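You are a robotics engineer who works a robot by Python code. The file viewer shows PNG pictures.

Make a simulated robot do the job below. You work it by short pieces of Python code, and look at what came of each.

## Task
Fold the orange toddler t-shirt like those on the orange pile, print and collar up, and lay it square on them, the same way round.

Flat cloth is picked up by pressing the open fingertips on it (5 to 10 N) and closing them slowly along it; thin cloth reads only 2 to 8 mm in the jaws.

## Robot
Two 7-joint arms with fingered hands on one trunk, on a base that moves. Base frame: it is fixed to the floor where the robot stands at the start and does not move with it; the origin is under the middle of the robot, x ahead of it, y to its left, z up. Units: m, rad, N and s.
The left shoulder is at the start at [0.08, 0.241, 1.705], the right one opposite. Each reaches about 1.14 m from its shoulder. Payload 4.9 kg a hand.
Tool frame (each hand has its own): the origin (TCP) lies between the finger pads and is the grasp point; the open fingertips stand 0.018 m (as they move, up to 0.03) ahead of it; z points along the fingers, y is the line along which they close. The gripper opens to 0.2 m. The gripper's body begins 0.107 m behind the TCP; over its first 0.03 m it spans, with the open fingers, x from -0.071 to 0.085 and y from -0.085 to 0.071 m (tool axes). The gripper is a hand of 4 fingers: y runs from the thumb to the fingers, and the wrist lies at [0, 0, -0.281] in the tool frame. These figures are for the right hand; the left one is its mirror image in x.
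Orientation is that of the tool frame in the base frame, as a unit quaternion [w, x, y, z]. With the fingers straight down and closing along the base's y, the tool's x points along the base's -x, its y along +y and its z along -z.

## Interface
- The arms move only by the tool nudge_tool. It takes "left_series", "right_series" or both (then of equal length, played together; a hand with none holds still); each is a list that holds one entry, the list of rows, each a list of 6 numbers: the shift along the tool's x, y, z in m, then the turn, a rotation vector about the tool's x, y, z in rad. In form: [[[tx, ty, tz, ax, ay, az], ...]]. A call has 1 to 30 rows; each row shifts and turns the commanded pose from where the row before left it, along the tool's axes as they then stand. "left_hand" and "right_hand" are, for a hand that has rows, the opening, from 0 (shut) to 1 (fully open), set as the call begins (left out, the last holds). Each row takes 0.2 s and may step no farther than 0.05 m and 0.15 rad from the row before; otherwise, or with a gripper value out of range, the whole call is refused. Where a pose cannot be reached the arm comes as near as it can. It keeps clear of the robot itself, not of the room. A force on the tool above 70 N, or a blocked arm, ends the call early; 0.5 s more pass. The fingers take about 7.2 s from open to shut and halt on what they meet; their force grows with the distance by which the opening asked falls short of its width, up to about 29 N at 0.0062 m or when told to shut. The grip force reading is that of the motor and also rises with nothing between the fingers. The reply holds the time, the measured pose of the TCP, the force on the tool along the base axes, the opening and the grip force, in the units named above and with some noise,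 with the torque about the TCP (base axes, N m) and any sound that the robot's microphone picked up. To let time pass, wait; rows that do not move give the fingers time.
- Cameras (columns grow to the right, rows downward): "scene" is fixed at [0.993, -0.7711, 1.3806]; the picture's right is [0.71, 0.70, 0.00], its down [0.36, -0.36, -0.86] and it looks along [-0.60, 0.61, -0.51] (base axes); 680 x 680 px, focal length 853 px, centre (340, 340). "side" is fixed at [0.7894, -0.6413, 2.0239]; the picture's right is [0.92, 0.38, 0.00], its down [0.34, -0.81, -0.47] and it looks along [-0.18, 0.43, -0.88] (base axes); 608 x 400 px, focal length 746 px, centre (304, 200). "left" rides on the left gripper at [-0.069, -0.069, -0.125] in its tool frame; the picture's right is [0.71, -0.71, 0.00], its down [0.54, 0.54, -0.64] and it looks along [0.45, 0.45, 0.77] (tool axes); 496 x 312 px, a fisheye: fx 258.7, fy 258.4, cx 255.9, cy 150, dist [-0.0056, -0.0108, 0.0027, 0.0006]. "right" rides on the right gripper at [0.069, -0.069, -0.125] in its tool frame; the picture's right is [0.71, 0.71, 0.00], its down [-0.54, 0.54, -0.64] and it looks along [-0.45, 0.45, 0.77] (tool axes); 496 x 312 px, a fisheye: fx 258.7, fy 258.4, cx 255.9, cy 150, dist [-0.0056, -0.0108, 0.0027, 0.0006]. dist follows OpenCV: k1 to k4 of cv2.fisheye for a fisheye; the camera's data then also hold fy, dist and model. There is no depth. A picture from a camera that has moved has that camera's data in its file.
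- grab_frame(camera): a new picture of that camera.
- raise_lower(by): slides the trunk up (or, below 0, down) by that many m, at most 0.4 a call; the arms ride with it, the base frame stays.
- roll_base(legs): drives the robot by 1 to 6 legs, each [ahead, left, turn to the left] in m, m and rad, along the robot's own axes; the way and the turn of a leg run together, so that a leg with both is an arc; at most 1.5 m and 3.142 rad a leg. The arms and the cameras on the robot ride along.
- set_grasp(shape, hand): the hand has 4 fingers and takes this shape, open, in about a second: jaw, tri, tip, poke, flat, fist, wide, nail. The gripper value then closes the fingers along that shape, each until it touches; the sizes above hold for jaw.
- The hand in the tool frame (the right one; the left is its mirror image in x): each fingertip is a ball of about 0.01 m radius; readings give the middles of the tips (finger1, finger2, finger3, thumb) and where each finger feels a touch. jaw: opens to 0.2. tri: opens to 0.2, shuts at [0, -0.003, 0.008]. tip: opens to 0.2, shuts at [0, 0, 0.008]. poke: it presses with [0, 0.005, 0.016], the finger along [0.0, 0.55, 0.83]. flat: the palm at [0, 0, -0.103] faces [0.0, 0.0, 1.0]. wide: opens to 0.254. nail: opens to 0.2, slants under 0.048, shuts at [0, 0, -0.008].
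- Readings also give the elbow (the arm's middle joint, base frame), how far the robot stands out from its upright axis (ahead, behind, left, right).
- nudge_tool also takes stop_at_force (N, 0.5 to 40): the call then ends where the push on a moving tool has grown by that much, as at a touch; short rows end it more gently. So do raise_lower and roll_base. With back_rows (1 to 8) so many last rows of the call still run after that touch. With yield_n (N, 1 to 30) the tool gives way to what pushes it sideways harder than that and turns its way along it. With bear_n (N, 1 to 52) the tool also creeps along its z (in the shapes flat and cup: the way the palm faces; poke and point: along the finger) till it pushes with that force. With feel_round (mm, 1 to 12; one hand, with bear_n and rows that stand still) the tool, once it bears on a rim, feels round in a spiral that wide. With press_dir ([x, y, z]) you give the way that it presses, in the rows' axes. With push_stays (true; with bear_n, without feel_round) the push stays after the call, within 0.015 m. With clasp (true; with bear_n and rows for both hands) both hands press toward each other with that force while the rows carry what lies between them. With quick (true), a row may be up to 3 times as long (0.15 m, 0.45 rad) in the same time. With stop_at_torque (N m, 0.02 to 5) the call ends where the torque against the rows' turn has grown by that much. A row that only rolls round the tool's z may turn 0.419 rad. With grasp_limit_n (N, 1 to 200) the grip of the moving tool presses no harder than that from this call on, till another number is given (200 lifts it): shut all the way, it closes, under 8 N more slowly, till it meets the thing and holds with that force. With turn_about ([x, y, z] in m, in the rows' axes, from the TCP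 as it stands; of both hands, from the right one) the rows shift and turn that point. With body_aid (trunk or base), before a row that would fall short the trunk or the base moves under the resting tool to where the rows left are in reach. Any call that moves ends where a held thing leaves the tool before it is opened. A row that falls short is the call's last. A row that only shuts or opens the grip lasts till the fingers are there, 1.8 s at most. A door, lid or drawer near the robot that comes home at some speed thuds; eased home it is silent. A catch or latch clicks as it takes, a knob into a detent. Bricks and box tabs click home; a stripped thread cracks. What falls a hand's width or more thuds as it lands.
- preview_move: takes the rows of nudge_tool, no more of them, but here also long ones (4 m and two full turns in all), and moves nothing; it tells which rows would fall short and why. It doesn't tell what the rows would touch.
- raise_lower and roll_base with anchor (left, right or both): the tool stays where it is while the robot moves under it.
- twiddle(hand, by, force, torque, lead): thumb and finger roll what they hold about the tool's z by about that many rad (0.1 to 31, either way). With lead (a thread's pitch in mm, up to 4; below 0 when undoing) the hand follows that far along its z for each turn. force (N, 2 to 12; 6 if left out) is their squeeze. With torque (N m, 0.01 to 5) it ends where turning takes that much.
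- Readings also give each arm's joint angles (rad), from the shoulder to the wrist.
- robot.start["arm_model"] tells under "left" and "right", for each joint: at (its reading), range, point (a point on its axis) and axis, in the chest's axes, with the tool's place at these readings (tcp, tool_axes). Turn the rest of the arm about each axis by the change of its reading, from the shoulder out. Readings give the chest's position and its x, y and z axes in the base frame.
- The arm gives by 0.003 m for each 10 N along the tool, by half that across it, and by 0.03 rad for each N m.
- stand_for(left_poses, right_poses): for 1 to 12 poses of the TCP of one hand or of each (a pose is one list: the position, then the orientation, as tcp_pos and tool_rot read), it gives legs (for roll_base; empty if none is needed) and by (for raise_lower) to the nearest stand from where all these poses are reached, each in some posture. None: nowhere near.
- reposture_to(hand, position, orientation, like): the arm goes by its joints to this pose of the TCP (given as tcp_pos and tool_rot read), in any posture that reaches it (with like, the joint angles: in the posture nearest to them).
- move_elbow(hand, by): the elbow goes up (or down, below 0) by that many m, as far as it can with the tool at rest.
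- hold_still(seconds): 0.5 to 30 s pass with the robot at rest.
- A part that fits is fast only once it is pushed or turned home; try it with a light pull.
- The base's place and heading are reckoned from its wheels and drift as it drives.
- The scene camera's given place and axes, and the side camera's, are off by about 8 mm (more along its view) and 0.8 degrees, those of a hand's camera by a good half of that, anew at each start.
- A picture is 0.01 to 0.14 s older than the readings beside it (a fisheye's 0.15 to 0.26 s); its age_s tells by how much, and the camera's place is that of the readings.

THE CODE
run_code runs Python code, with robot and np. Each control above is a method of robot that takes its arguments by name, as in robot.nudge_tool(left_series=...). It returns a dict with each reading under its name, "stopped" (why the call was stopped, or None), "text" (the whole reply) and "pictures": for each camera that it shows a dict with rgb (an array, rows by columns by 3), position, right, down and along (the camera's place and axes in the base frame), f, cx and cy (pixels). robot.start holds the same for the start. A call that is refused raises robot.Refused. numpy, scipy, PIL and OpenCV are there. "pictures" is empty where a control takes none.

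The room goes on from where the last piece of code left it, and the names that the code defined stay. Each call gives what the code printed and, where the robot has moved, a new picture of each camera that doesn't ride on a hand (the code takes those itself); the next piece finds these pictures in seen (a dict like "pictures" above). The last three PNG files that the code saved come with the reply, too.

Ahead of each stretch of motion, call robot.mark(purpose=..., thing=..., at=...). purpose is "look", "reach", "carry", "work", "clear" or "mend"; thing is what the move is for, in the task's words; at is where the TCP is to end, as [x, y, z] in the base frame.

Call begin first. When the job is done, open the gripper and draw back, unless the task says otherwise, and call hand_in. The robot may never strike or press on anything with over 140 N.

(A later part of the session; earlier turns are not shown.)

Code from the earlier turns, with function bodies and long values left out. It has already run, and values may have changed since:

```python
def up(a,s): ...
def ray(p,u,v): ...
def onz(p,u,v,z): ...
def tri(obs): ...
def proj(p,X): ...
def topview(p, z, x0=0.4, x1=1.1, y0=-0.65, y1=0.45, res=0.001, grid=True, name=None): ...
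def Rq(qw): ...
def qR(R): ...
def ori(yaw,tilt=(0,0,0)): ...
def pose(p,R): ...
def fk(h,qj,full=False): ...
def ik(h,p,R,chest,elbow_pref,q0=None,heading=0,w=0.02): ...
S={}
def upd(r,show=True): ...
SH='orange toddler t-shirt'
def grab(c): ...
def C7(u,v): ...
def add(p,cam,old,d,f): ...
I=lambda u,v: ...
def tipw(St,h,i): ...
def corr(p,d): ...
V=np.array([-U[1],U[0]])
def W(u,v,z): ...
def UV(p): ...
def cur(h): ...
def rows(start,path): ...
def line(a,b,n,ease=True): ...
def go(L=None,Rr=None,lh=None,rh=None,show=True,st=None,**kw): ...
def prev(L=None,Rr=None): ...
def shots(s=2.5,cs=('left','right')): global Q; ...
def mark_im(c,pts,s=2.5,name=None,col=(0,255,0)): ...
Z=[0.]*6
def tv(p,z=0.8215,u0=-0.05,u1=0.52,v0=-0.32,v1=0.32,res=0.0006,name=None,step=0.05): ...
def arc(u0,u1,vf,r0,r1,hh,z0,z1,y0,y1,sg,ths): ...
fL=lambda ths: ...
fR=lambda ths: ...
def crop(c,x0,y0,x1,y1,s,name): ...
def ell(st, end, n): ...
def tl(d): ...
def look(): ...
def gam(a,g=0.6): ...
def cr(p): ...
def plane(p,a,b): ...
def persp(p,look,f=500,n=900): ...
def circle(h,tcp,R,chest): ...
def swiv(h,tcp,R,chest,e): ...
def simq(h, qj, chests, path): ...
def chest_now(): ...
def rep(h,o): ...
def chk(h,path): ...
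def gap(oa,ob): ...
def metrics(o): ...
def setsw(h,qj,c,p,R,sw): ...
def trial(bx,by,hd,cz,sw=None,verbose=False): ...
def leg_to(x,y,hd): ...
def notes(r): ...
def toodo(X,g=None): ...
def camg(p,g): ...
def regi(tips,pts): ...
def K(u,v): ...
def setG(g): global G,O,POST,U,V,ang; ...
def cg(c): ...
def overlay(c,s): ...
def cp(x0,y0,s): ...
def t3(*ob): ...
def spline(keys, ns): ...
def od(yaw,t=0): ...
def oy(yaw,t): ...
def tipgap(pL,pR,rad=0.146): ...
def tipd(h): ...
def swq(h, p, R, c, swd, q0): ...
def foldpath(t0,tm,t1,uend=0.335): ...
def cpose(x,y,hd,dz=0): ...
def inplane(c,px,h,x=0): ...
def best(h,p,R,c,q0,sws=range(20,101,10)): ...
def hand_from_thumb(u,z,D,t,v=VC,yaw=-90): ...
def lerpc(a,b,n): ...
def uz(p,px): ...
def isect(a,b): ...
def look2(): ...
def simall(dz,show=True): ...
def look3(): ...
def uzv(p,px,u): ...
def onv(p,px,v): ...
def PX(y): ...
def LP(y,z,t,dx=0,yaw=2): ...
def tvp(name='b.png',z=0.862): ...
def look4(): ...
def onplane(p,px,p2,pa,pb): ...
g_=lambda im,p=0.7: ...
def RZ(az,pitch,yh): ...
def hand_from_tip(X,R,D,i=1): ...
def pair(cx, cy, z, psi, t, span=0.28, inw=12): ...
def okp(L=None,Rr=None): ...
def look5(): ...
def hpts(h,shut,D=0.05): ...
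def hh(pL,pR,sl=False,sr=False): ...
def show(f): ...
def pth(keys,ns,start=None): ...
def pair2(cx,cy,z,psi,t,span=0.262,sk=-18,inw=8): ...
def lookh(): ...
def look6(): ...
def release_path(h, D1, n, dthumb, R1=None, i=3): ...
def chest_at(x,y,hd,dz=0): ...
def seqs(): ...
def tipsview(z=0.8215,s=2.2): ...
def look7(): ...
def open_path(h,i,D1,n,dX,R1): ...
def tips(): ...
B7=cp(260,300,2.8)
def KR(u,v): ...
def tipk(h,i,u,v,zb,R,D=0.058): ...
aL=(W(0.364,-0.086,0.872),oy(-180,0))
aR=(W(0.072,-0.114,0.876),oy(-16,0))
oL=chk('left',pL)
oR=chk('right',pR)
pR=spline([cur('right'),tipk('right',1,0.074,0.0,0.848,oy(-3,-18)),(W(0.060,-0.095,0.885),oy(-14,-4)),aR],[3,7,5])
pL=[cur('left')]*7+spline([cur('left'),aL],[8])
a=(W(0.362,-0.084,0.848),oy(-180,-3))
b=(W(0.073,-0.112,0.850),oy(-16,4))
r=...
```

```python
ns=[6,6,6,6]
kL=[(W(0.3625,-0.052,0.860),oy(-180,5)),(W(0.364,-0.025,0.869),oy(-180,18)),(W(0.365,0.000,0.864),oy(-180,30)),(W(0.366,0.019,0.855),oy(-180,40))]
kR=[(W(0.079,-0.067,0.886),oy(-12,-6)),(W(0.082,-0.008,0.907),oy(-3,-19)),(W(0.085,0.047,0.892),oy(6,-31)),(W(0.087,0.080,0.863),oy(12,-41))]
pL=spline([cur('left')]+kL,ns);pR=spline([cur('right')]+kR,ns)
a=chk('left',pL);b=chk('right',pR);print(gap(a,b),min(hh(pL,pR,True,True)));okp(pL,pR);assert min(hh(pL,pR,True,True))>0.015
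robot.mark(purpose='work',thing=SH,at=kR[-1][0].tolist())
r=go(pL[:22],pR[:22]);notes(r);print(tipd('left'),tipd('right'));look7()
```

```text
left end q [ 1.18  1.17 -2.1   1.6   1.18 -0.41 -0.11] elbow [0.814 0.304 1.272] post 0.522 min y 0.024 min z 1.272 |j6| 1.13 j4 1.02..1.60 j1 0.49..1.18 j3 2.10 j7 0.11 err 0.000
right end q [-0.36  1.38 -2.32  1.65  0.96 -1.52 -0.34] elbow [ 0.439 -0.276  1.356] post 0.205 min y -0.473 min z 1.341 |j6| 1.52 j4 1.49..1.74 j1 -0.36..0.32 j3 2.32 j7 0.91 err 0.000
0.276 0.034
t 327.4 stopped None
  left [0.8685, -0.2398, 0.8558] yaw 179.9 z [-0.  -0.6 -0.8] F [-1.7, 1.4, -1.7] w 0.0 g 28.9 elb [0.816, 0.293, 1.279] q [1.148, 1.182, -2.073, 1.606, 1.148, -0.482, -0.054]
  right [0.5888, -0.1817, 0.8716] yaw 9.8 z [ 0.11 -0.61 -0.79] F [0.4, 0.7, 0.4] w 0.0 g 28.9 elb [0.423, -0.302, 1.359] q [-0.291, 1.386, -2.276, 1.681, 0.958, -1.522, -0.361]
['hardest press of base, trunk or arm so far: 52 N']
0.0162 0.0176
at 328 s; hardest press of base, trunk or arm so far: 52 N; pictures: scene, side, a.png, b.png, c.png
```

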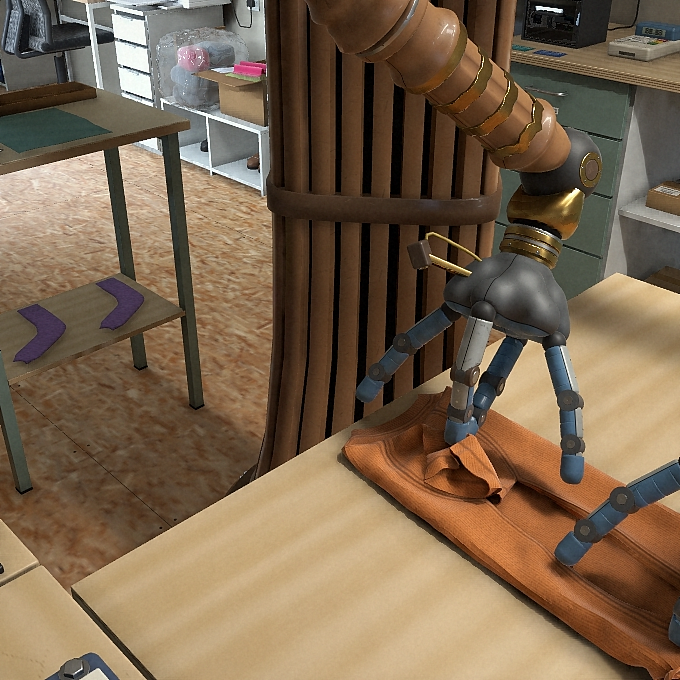

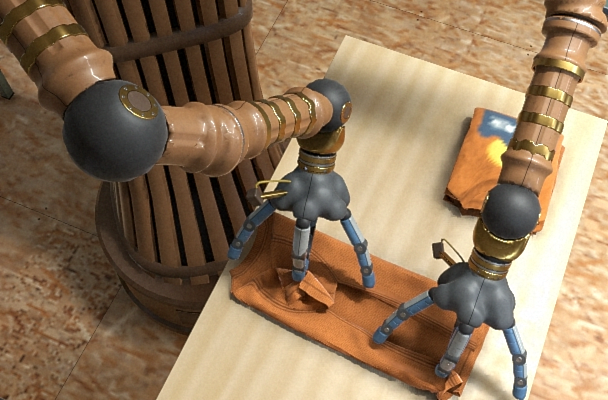

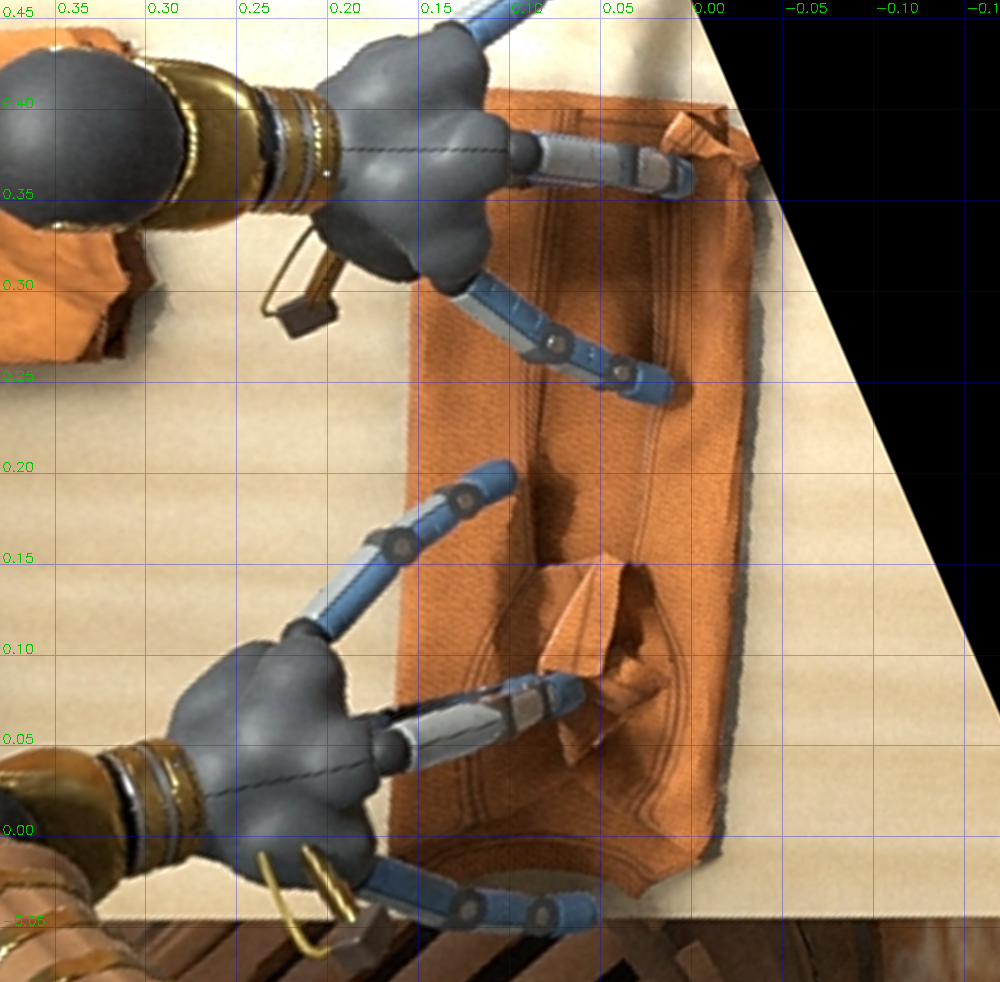

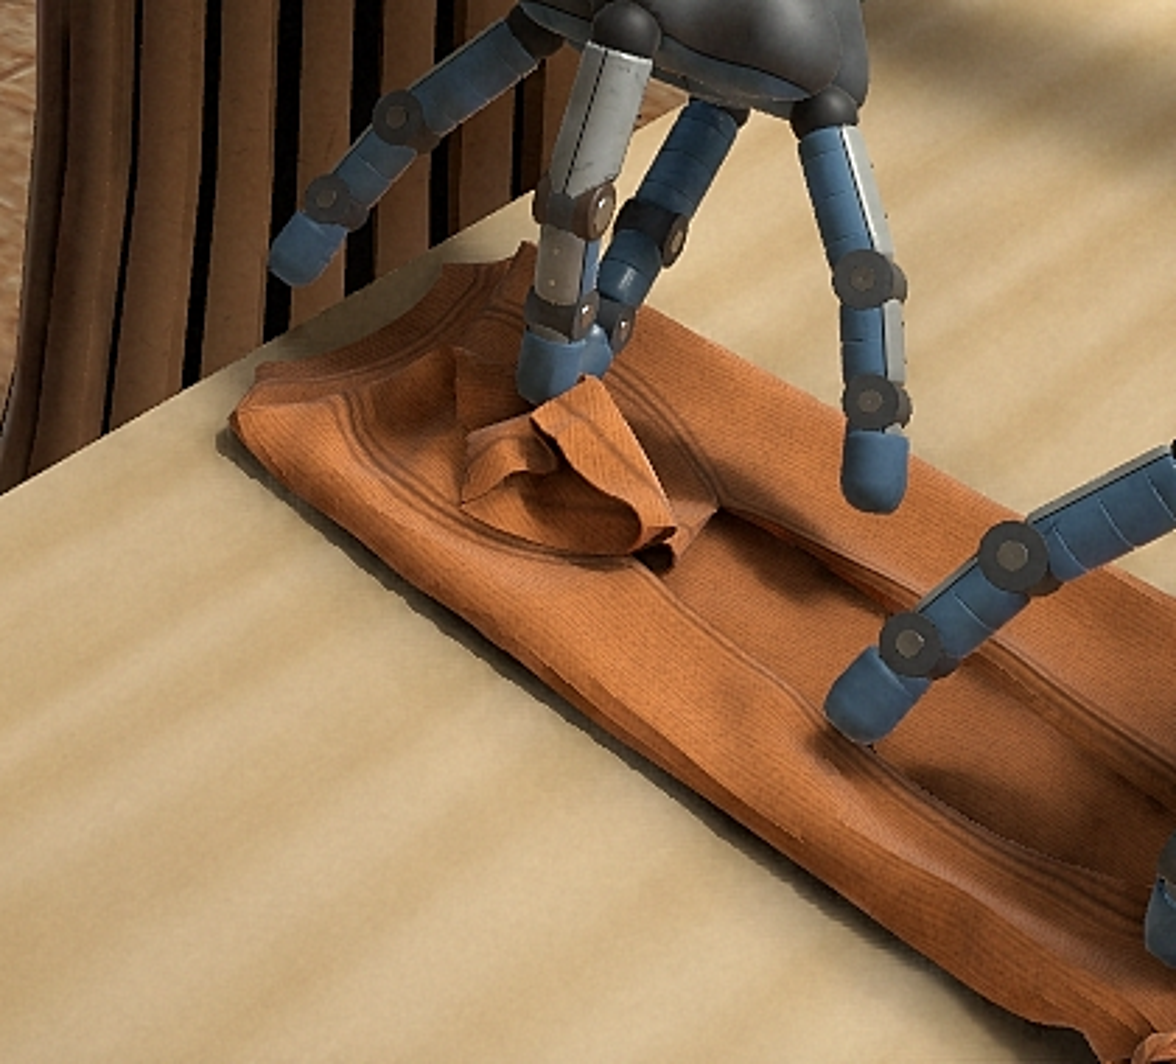

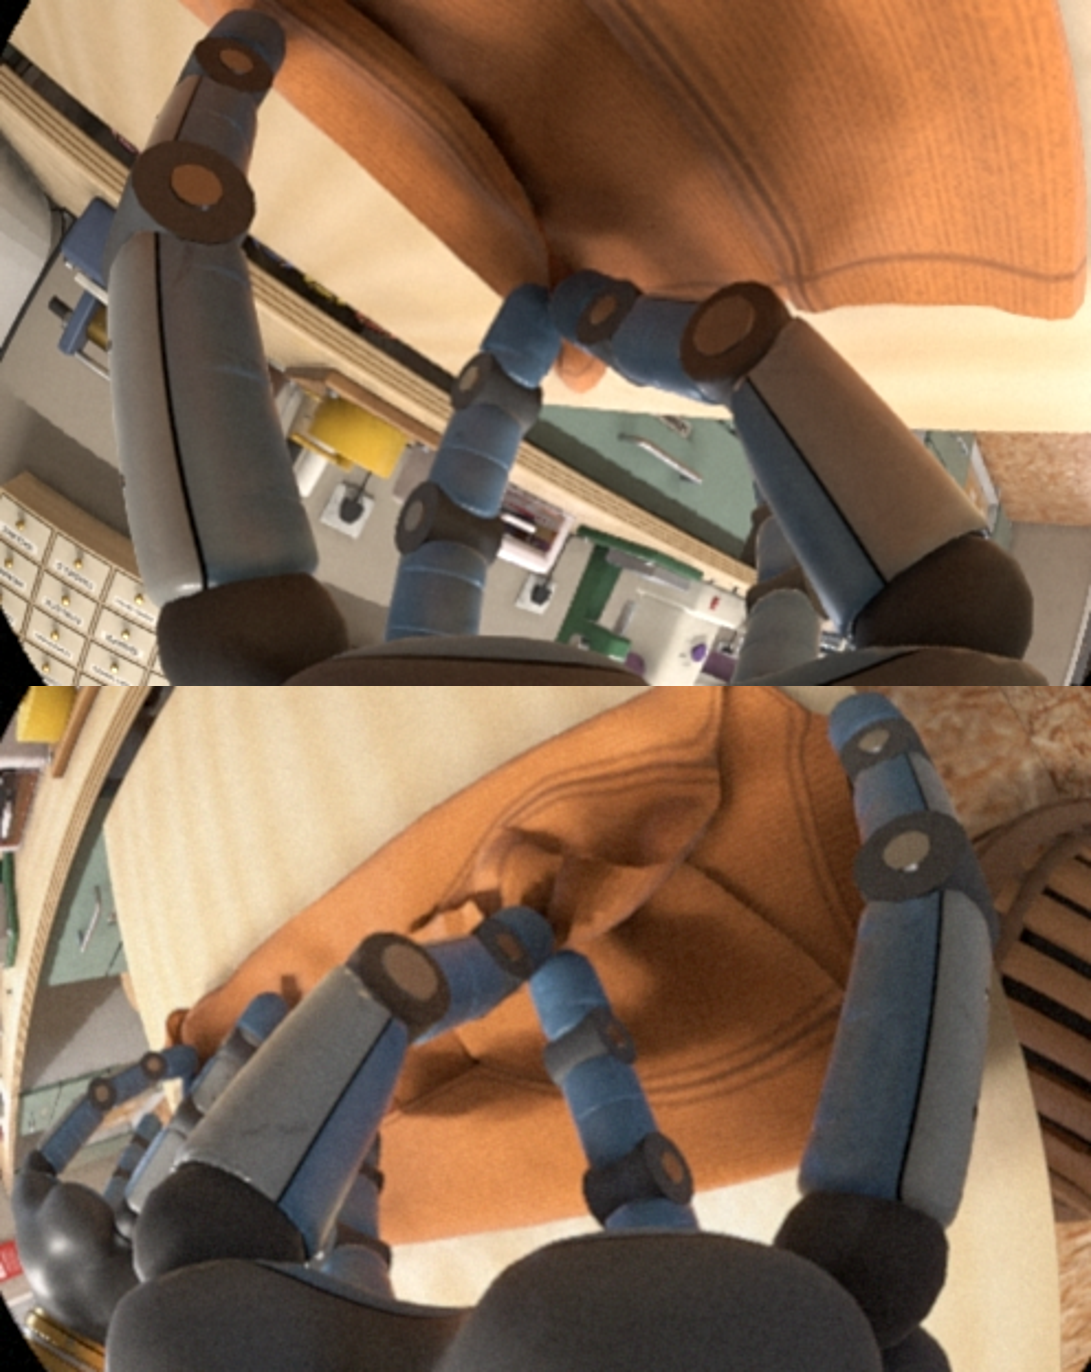

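```python
eL=(W(0.367,0.040,0.853),oy(-180,41));eR=(W(0.088,0.098,0.861),oy(12,-42))
pL=line(cur('left'),eL,6,False);pR=line(cur('right'),eR,6,False)
chk('left',pL);chk('right',pR);okp(pL,pR);r=go(pL,pR);notes(r);print(tipd('left'),tipd('right'));look7()
```

```text
left end q [ 1.22  1.17 -2.12  1.62  1.19 -0.38 -0.15] elbow [0.812 0.325 1.272] post 0.706 min y 0.291 min z 1.272 |j6| 0.48 j4 1.59..1.62 j1 1.14..1.22 j3 2.12 j7 0.15 err 0.000
right end q [-0.38  1.34 -2.3   1.63  0.94 -1.57 -0.34] elbow [ 0.441 -0.264  1.342] post 0.325 min y -0.302 min z 1.342 |j6| 1.57 j4 1.63..1.68 j1 -0.38..-0.28 j3 2.30 j7 0.37 err 0.000
t 329.4 stopped None
  left [0.8697, -0.2126, 0.8529] yaw 179.9 z [-0.   -0.66 -0.75] F [-1.3, 0.9, -0.5] w 0.0 g 29.2 elb [0.805, 0.328, 1.273] q [1.237, 1.171, -2.119, 1.632, 1.189, -0.384, -0.152]
  right [0.5906, -0.1548, 0.8608] yaw 12.1 z [ 0.14 -0.65 -0.74] F [-0.2, 0.4, 2.3] w 0.0 g 28.8 elb [0.436, -0.266, 1.341] q [-0.379, 1.346, -2.286, 1.63, 0.935, -1.578, -0.339]
['hardest press of base, trunk or arm so far: 52 N']
0.0164 0.0169
at 329 s; hardest press of base, trunk or arm so far: 52 N; pictures: scene, side, a.png, b.png, c.png
```

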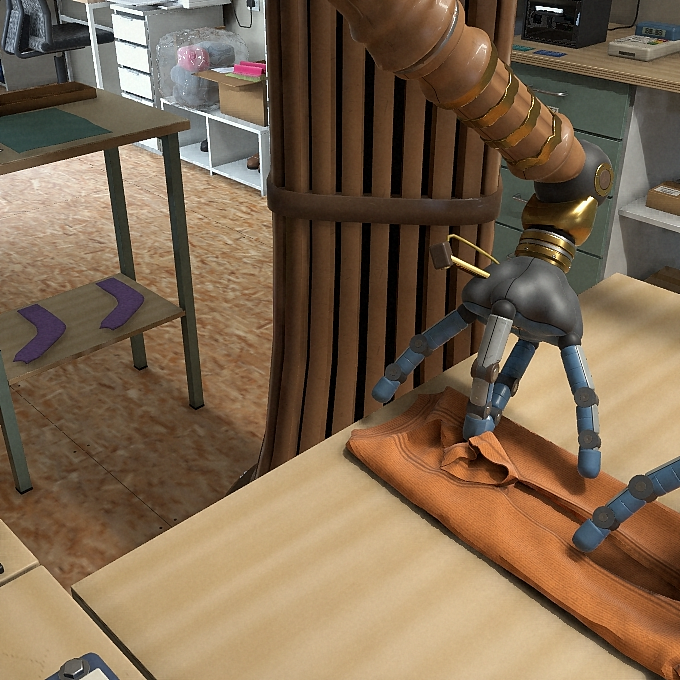

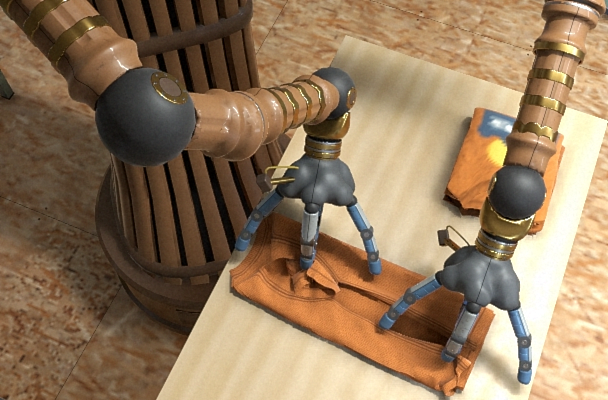

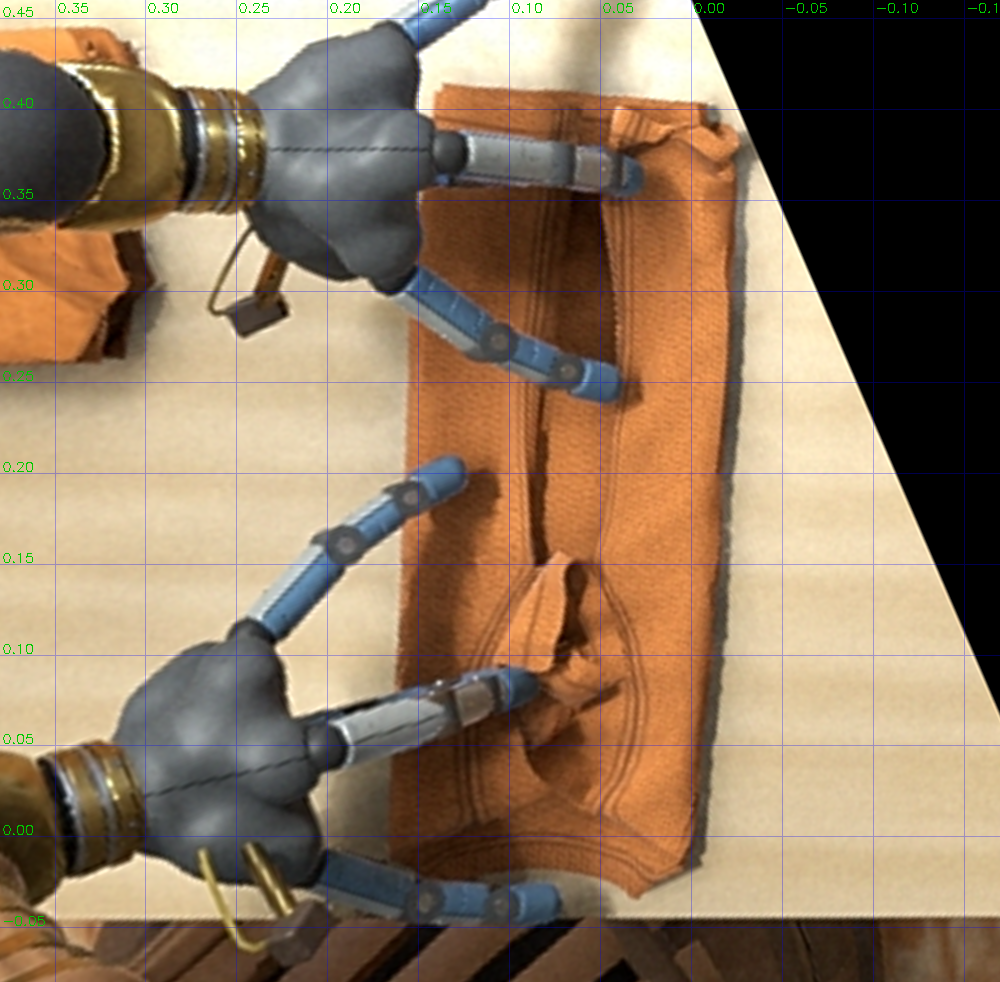

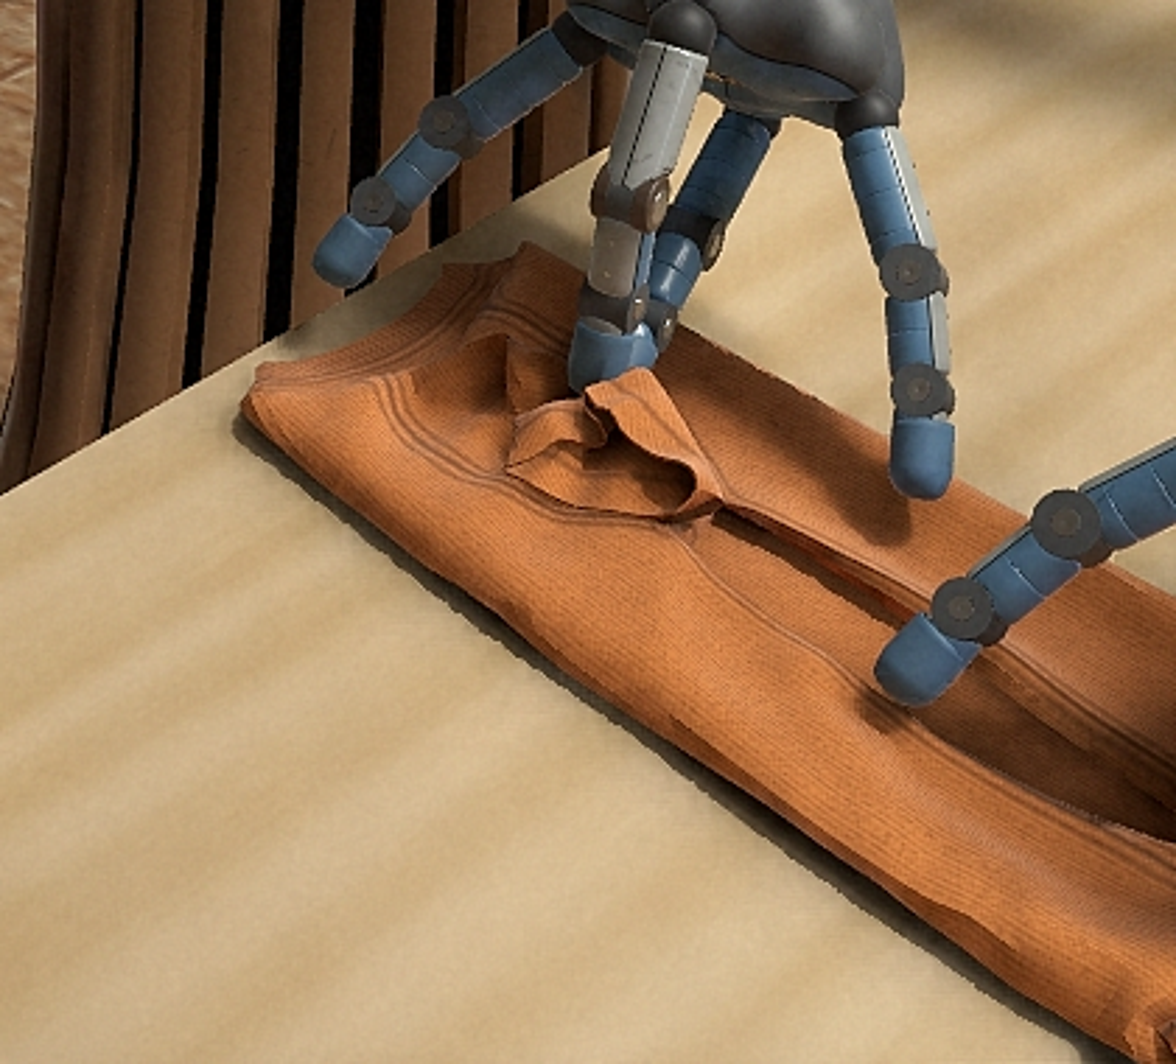

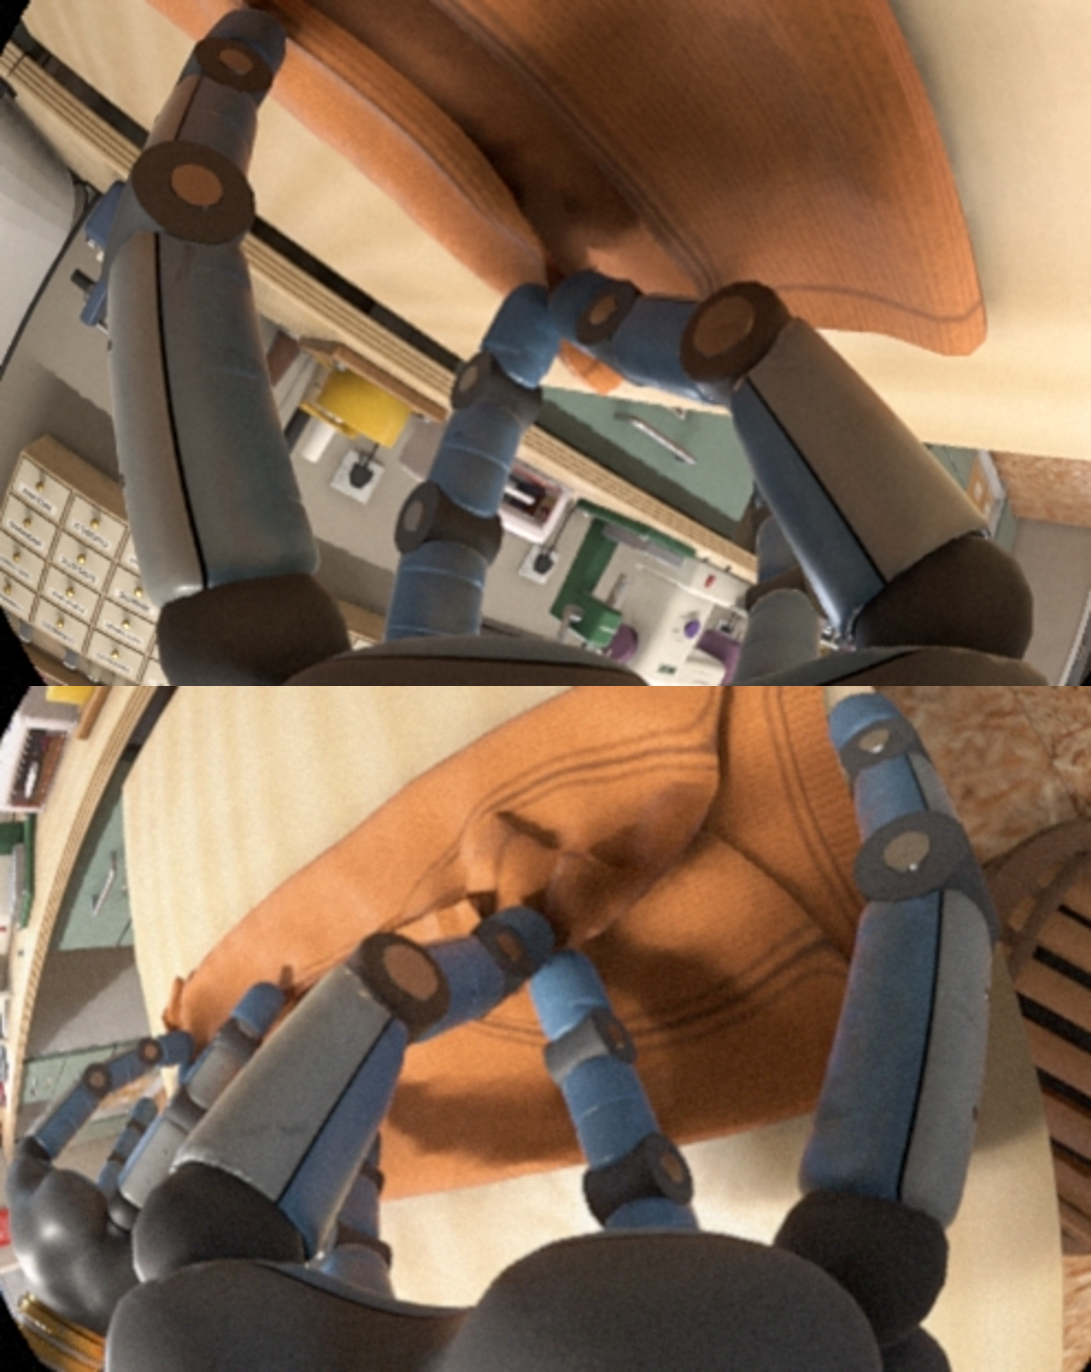

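```python
pL=open_path('left',1,0.058,8,np.r_[V*0.004,0.008],oy(-180,4));pR=open_path('right',3,0.058,8,np.r_[V*0.002,0.010],oy(6,-4))
print([round(float((p+R.apply([0,-min(0.0165+0.0056*(k+1),0.058)/2,0.008]))[2]-0.01),4) for k,(p,R) in enumerate(pL)],min(hh(pL,pR)))
print([round(float((p+R.apply([0,min(0.0165+0.0056*(k+1),0.058)/2,0.008]))[2]-0.01),4) for k,(p,R) in enumerate(pR)])
okp(pL,pR);assert min(hh(pL,pR))>0.01
robot.mark(purpose='clear',thing=SH,at=pR[-1][0].tolist())
r=go(pL,pR,0.19,0.19);notes(r);look7();tips()
```

```text
[0.8312, 0.8307, 0.8311, 0.8324, 0.8346, 0.8378, 0.8419, 0.8472] 0.044
[0.8377, 0.8374, 0.8381, 0.8396, 0.8422, 0.8457, 0.8501, 0.8558]
t 331.4 stopped None
  left [0.8633, -0.1973, 0.8677] yaw -179.9 z [-0.   -0.06 -1.  ] F [-3.1, -0.1, -1.0] w 0.0374 g 0.0 elb [0.849, 0.186, 1.355] q [0.885, 1.365, -2.07, 1.553, 1.339, -1.011, 0.091]
  right [0.5913, -0.1412, 0.8765] yaw 5.8 z [ 0.01 -0.07 -1.  ] F [1.0, -0.2, -0.5] w 0.0387 g 0.0 elb [0.349, -0.398, 1.356] q [-0.002, 1.37, -2.093, 1.733, 1.197, -1.159, -0.661]
['hardest press of base, trunk or arm so far: 52 N']
left 0.0585 [([0.3605, 0.0269], 0.8525), ([0.3605, 0.0852], 0.8476)]
right 0.0581 [([0.0856, 0.1404], 0.8558), ([0.0918, 0.0829], 0.8603)]
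at 331 s; hardest press of base, trunk or arm so far: 52 N; pictures: scene, side, a.png, b.png, c.png
```

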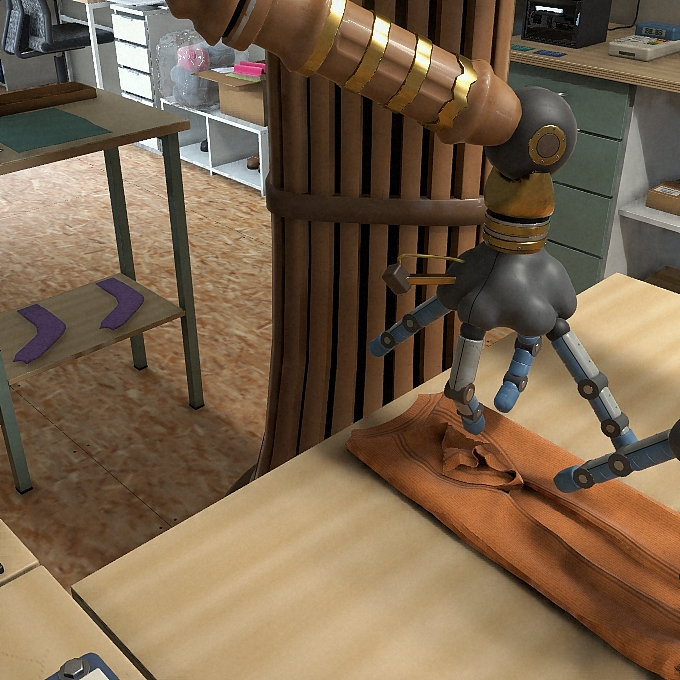

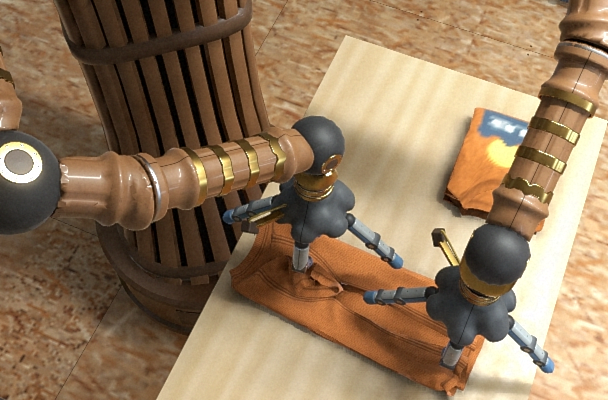

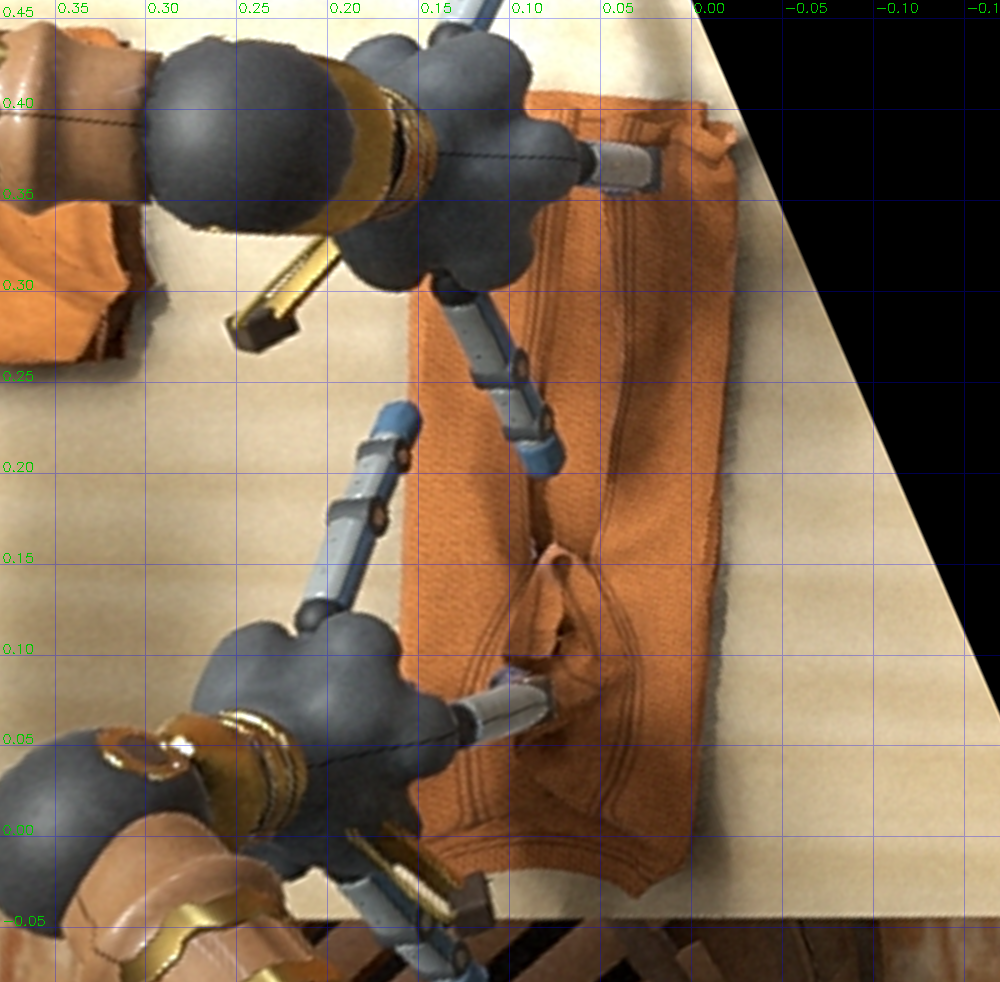

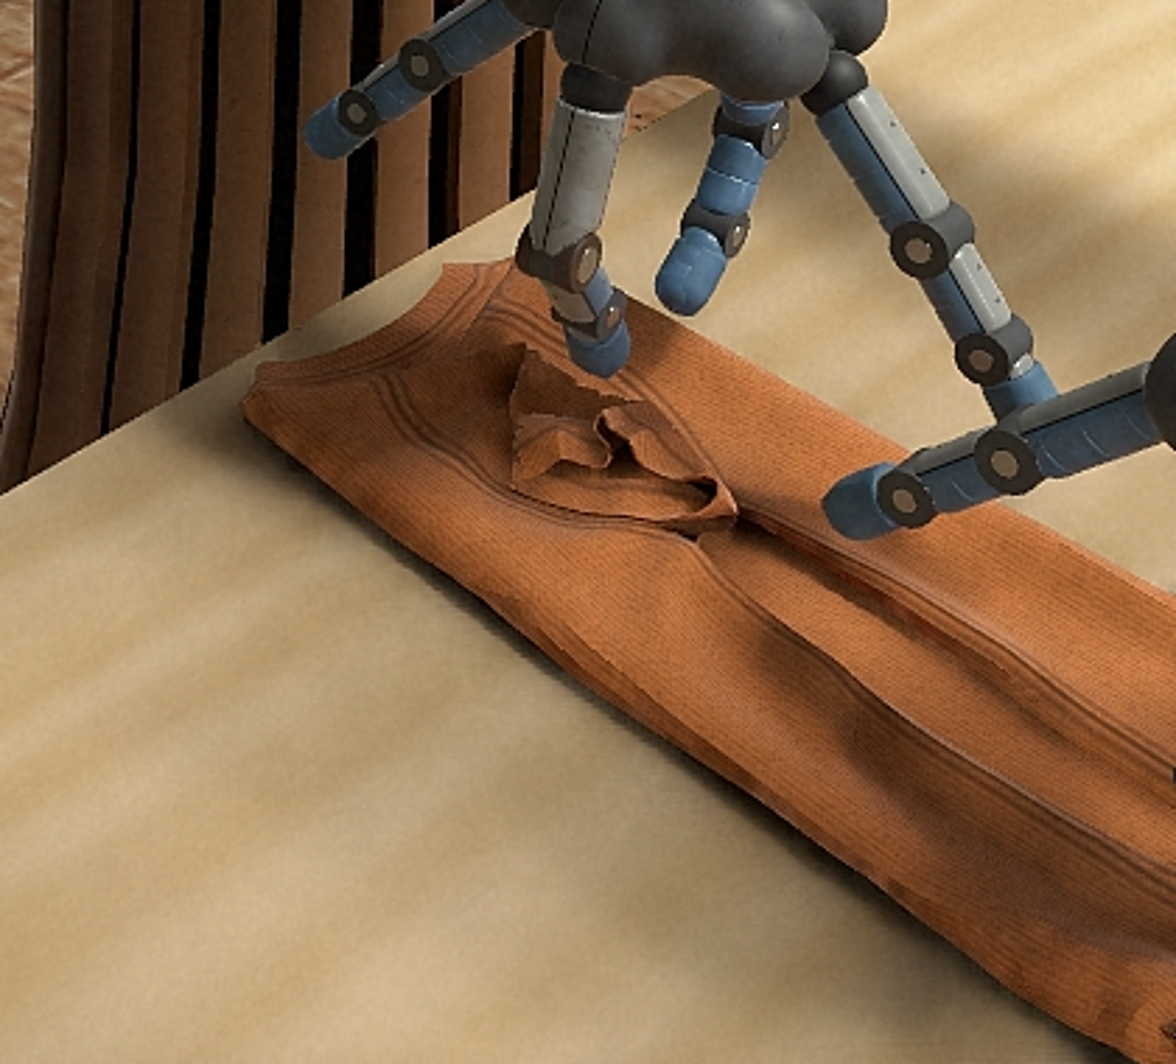

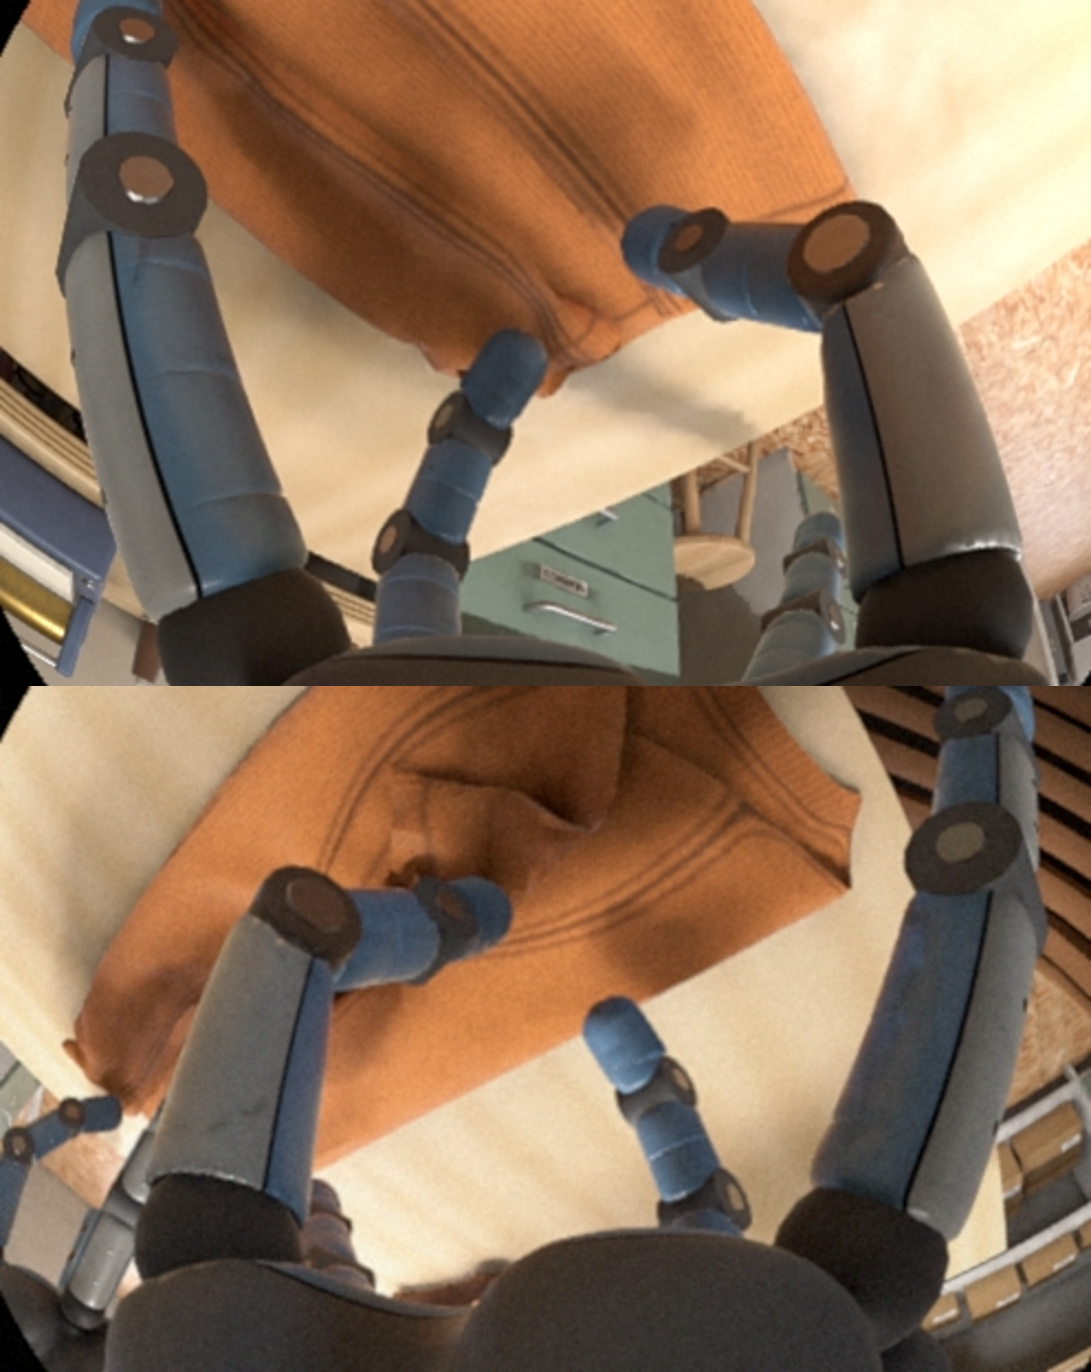

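```python
up(g_(Q['side']['rgb'][330:400,410:490],0.8),13).save('a.png');crop('scene',410,400,540,510,8,'b.png');up(g_(Q['left']['rgb'][100:210,170:330],0.8),7).save('c.png')
print(t3((Q['right'],*KR(395,770)),(Q['scene'],*B7(512,480))),t3((Q['right'],*KR(595,828)),(Q['scene'],*B7(527,345))))
```

```text
(array([0.0913, 0.0315, 0.8358]), [0.0019, 0.0019]) (array([0.0513, 0.0869, 0.8464]), [0.0019, 0.0019])
at 331 s; hardest press of base, trunk or arm so far: 52 N; pictures: a.png, b.png, c.png
```

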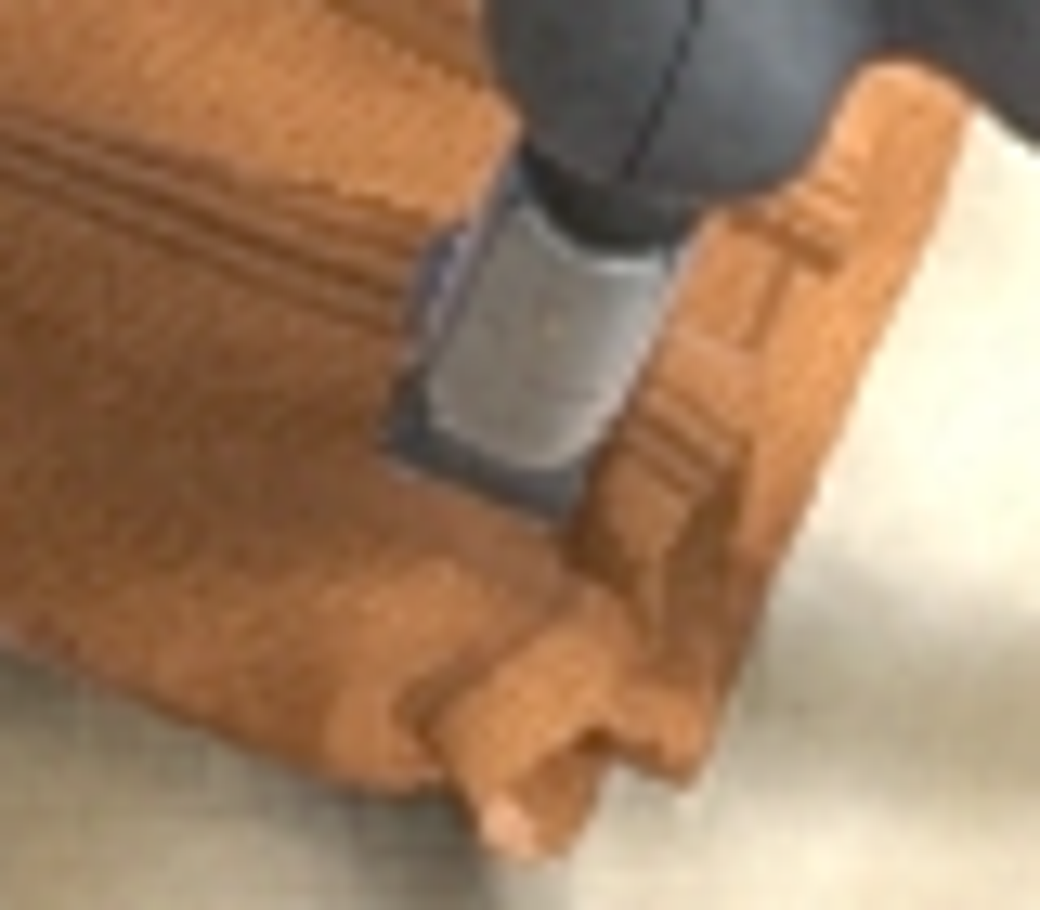

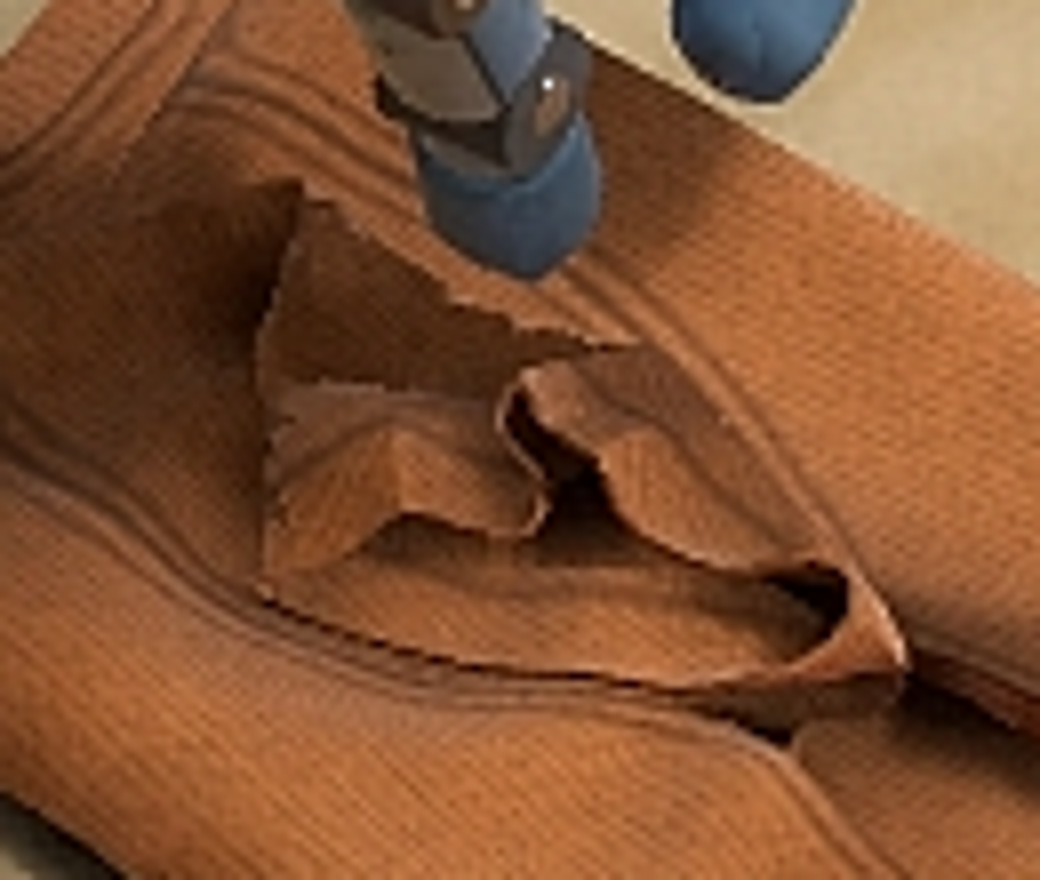

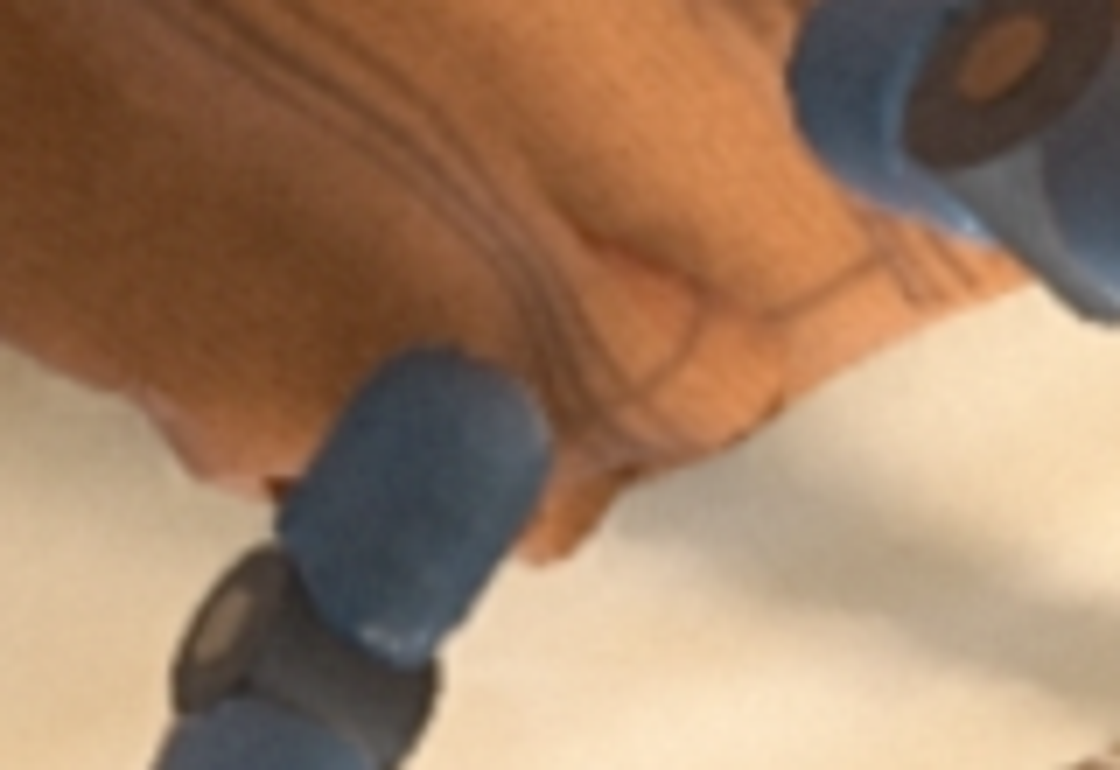

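```python
Rw=oy(10,22);Lw=oy(-168,-9)
kR=[cur('right'),tipk('right',3,0.106,0.030,0.856,oy(12,14)),tipk('right',3,0.107,0.026,0.8350,Rw),tipk('right',3,0.106,0.07,0.8332,Rw),tipk('right',3,0.098,0.11,0.8322,Rw),tipk('right',3,0.088,0.143,0.8318,Rw)]
kL=[cur('left'),tipk('left',1,0.358,-0.006,0.852,oy(-170,-5)),tipk('left',1,0.362,-0.006,0.8325,Lw),tipk('left',1,0.372,0.010,0.8305,Lw),tipk('left',1,0.381,0.026,0.8295,Lw),tipk('left',1,0.387,0.040,0.8292,Lw)]
ns=[5,3,5,5,4];pR=spline(kR,ns);pL=spline(kL,ns)
print(hh(pL,pR));chk('right',pR);chk('left',pL);assert min(hh(pL,pR))>0.012;okp(pL,pR)
robot.mark(purpose='work',thing=SH,at=pR[-1][0].tolist())
r=go(pL,pR);notes(r);look7();tips()
```

```text
[0.045, 0.046, 0.047, 0.047, 0.049, 0.045, 0.043, 0.041, 0.044, 0.05, 0.057, 0.064, 0.07, 0.076, 0.081, 0.085, 0.09, 0.094, 0.099, 0.103, 0.108, 0.114]
right end q [ 0.12  1.22 -2.01  1.59  1.57 -0.99 -1.18] elbow [ 0.304 -0.415  1.297] post 0.229 min y -0.443 min z 1.297 |j6| 1.15 j4 1.43..1.73 j1 0.00..0.22 j3 2.10 j7 1.46 err 0.000
left end q [ 0.74  1.33 -2.06  1.3   1.47 -1.2   0.16] elbow [0.84  0.123 1.34 ] post 0.559 min y 0.083 min z 1.336 |j6| 1.22 j4 1.24..1.53 j1 0.64..0.87 j3 2.07 j7 0.22 err 0.000
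t 336.2 stopped None
  left [0.8839, -0.1869, 0.8512] yaw -168.3 z [-0.03  0.15 -0.99] F [-2.0, -0.7, -0.2] w 0.0374 g 0.2 elb [0.838, 0.127, 1.3449] q [0.747, 1.342, -2.065, 1.325, 1.471, -1.192, 0.171]
  right [0.5864, -0.0858, 0.8599] yaw 10.0 z [-0.06  0.37 -0.93] F [-0.4, -2.6, 1.0] w 0.0384 g 0.1 elb [0.299, -0.416, 1.295] q [0.122, 1.22, -2.002, 1.6, 1.55, -0.991, -1.168]
['hardest press of base, trunk or arm so far: 52 N']
left 0.0585 [([0.3867, 0.0396], 0.8297), ([0.375, 0.0964], 0.8376)]
right 0.0581 [([0.0782, 0.1973], 0.8529), ([0.0878, 0.1441], 0.8315)]
at 336 s; hardest press of base, trunk or arm so far: 52 N; pictures: scene, side, a.png, b.png, c.png
```

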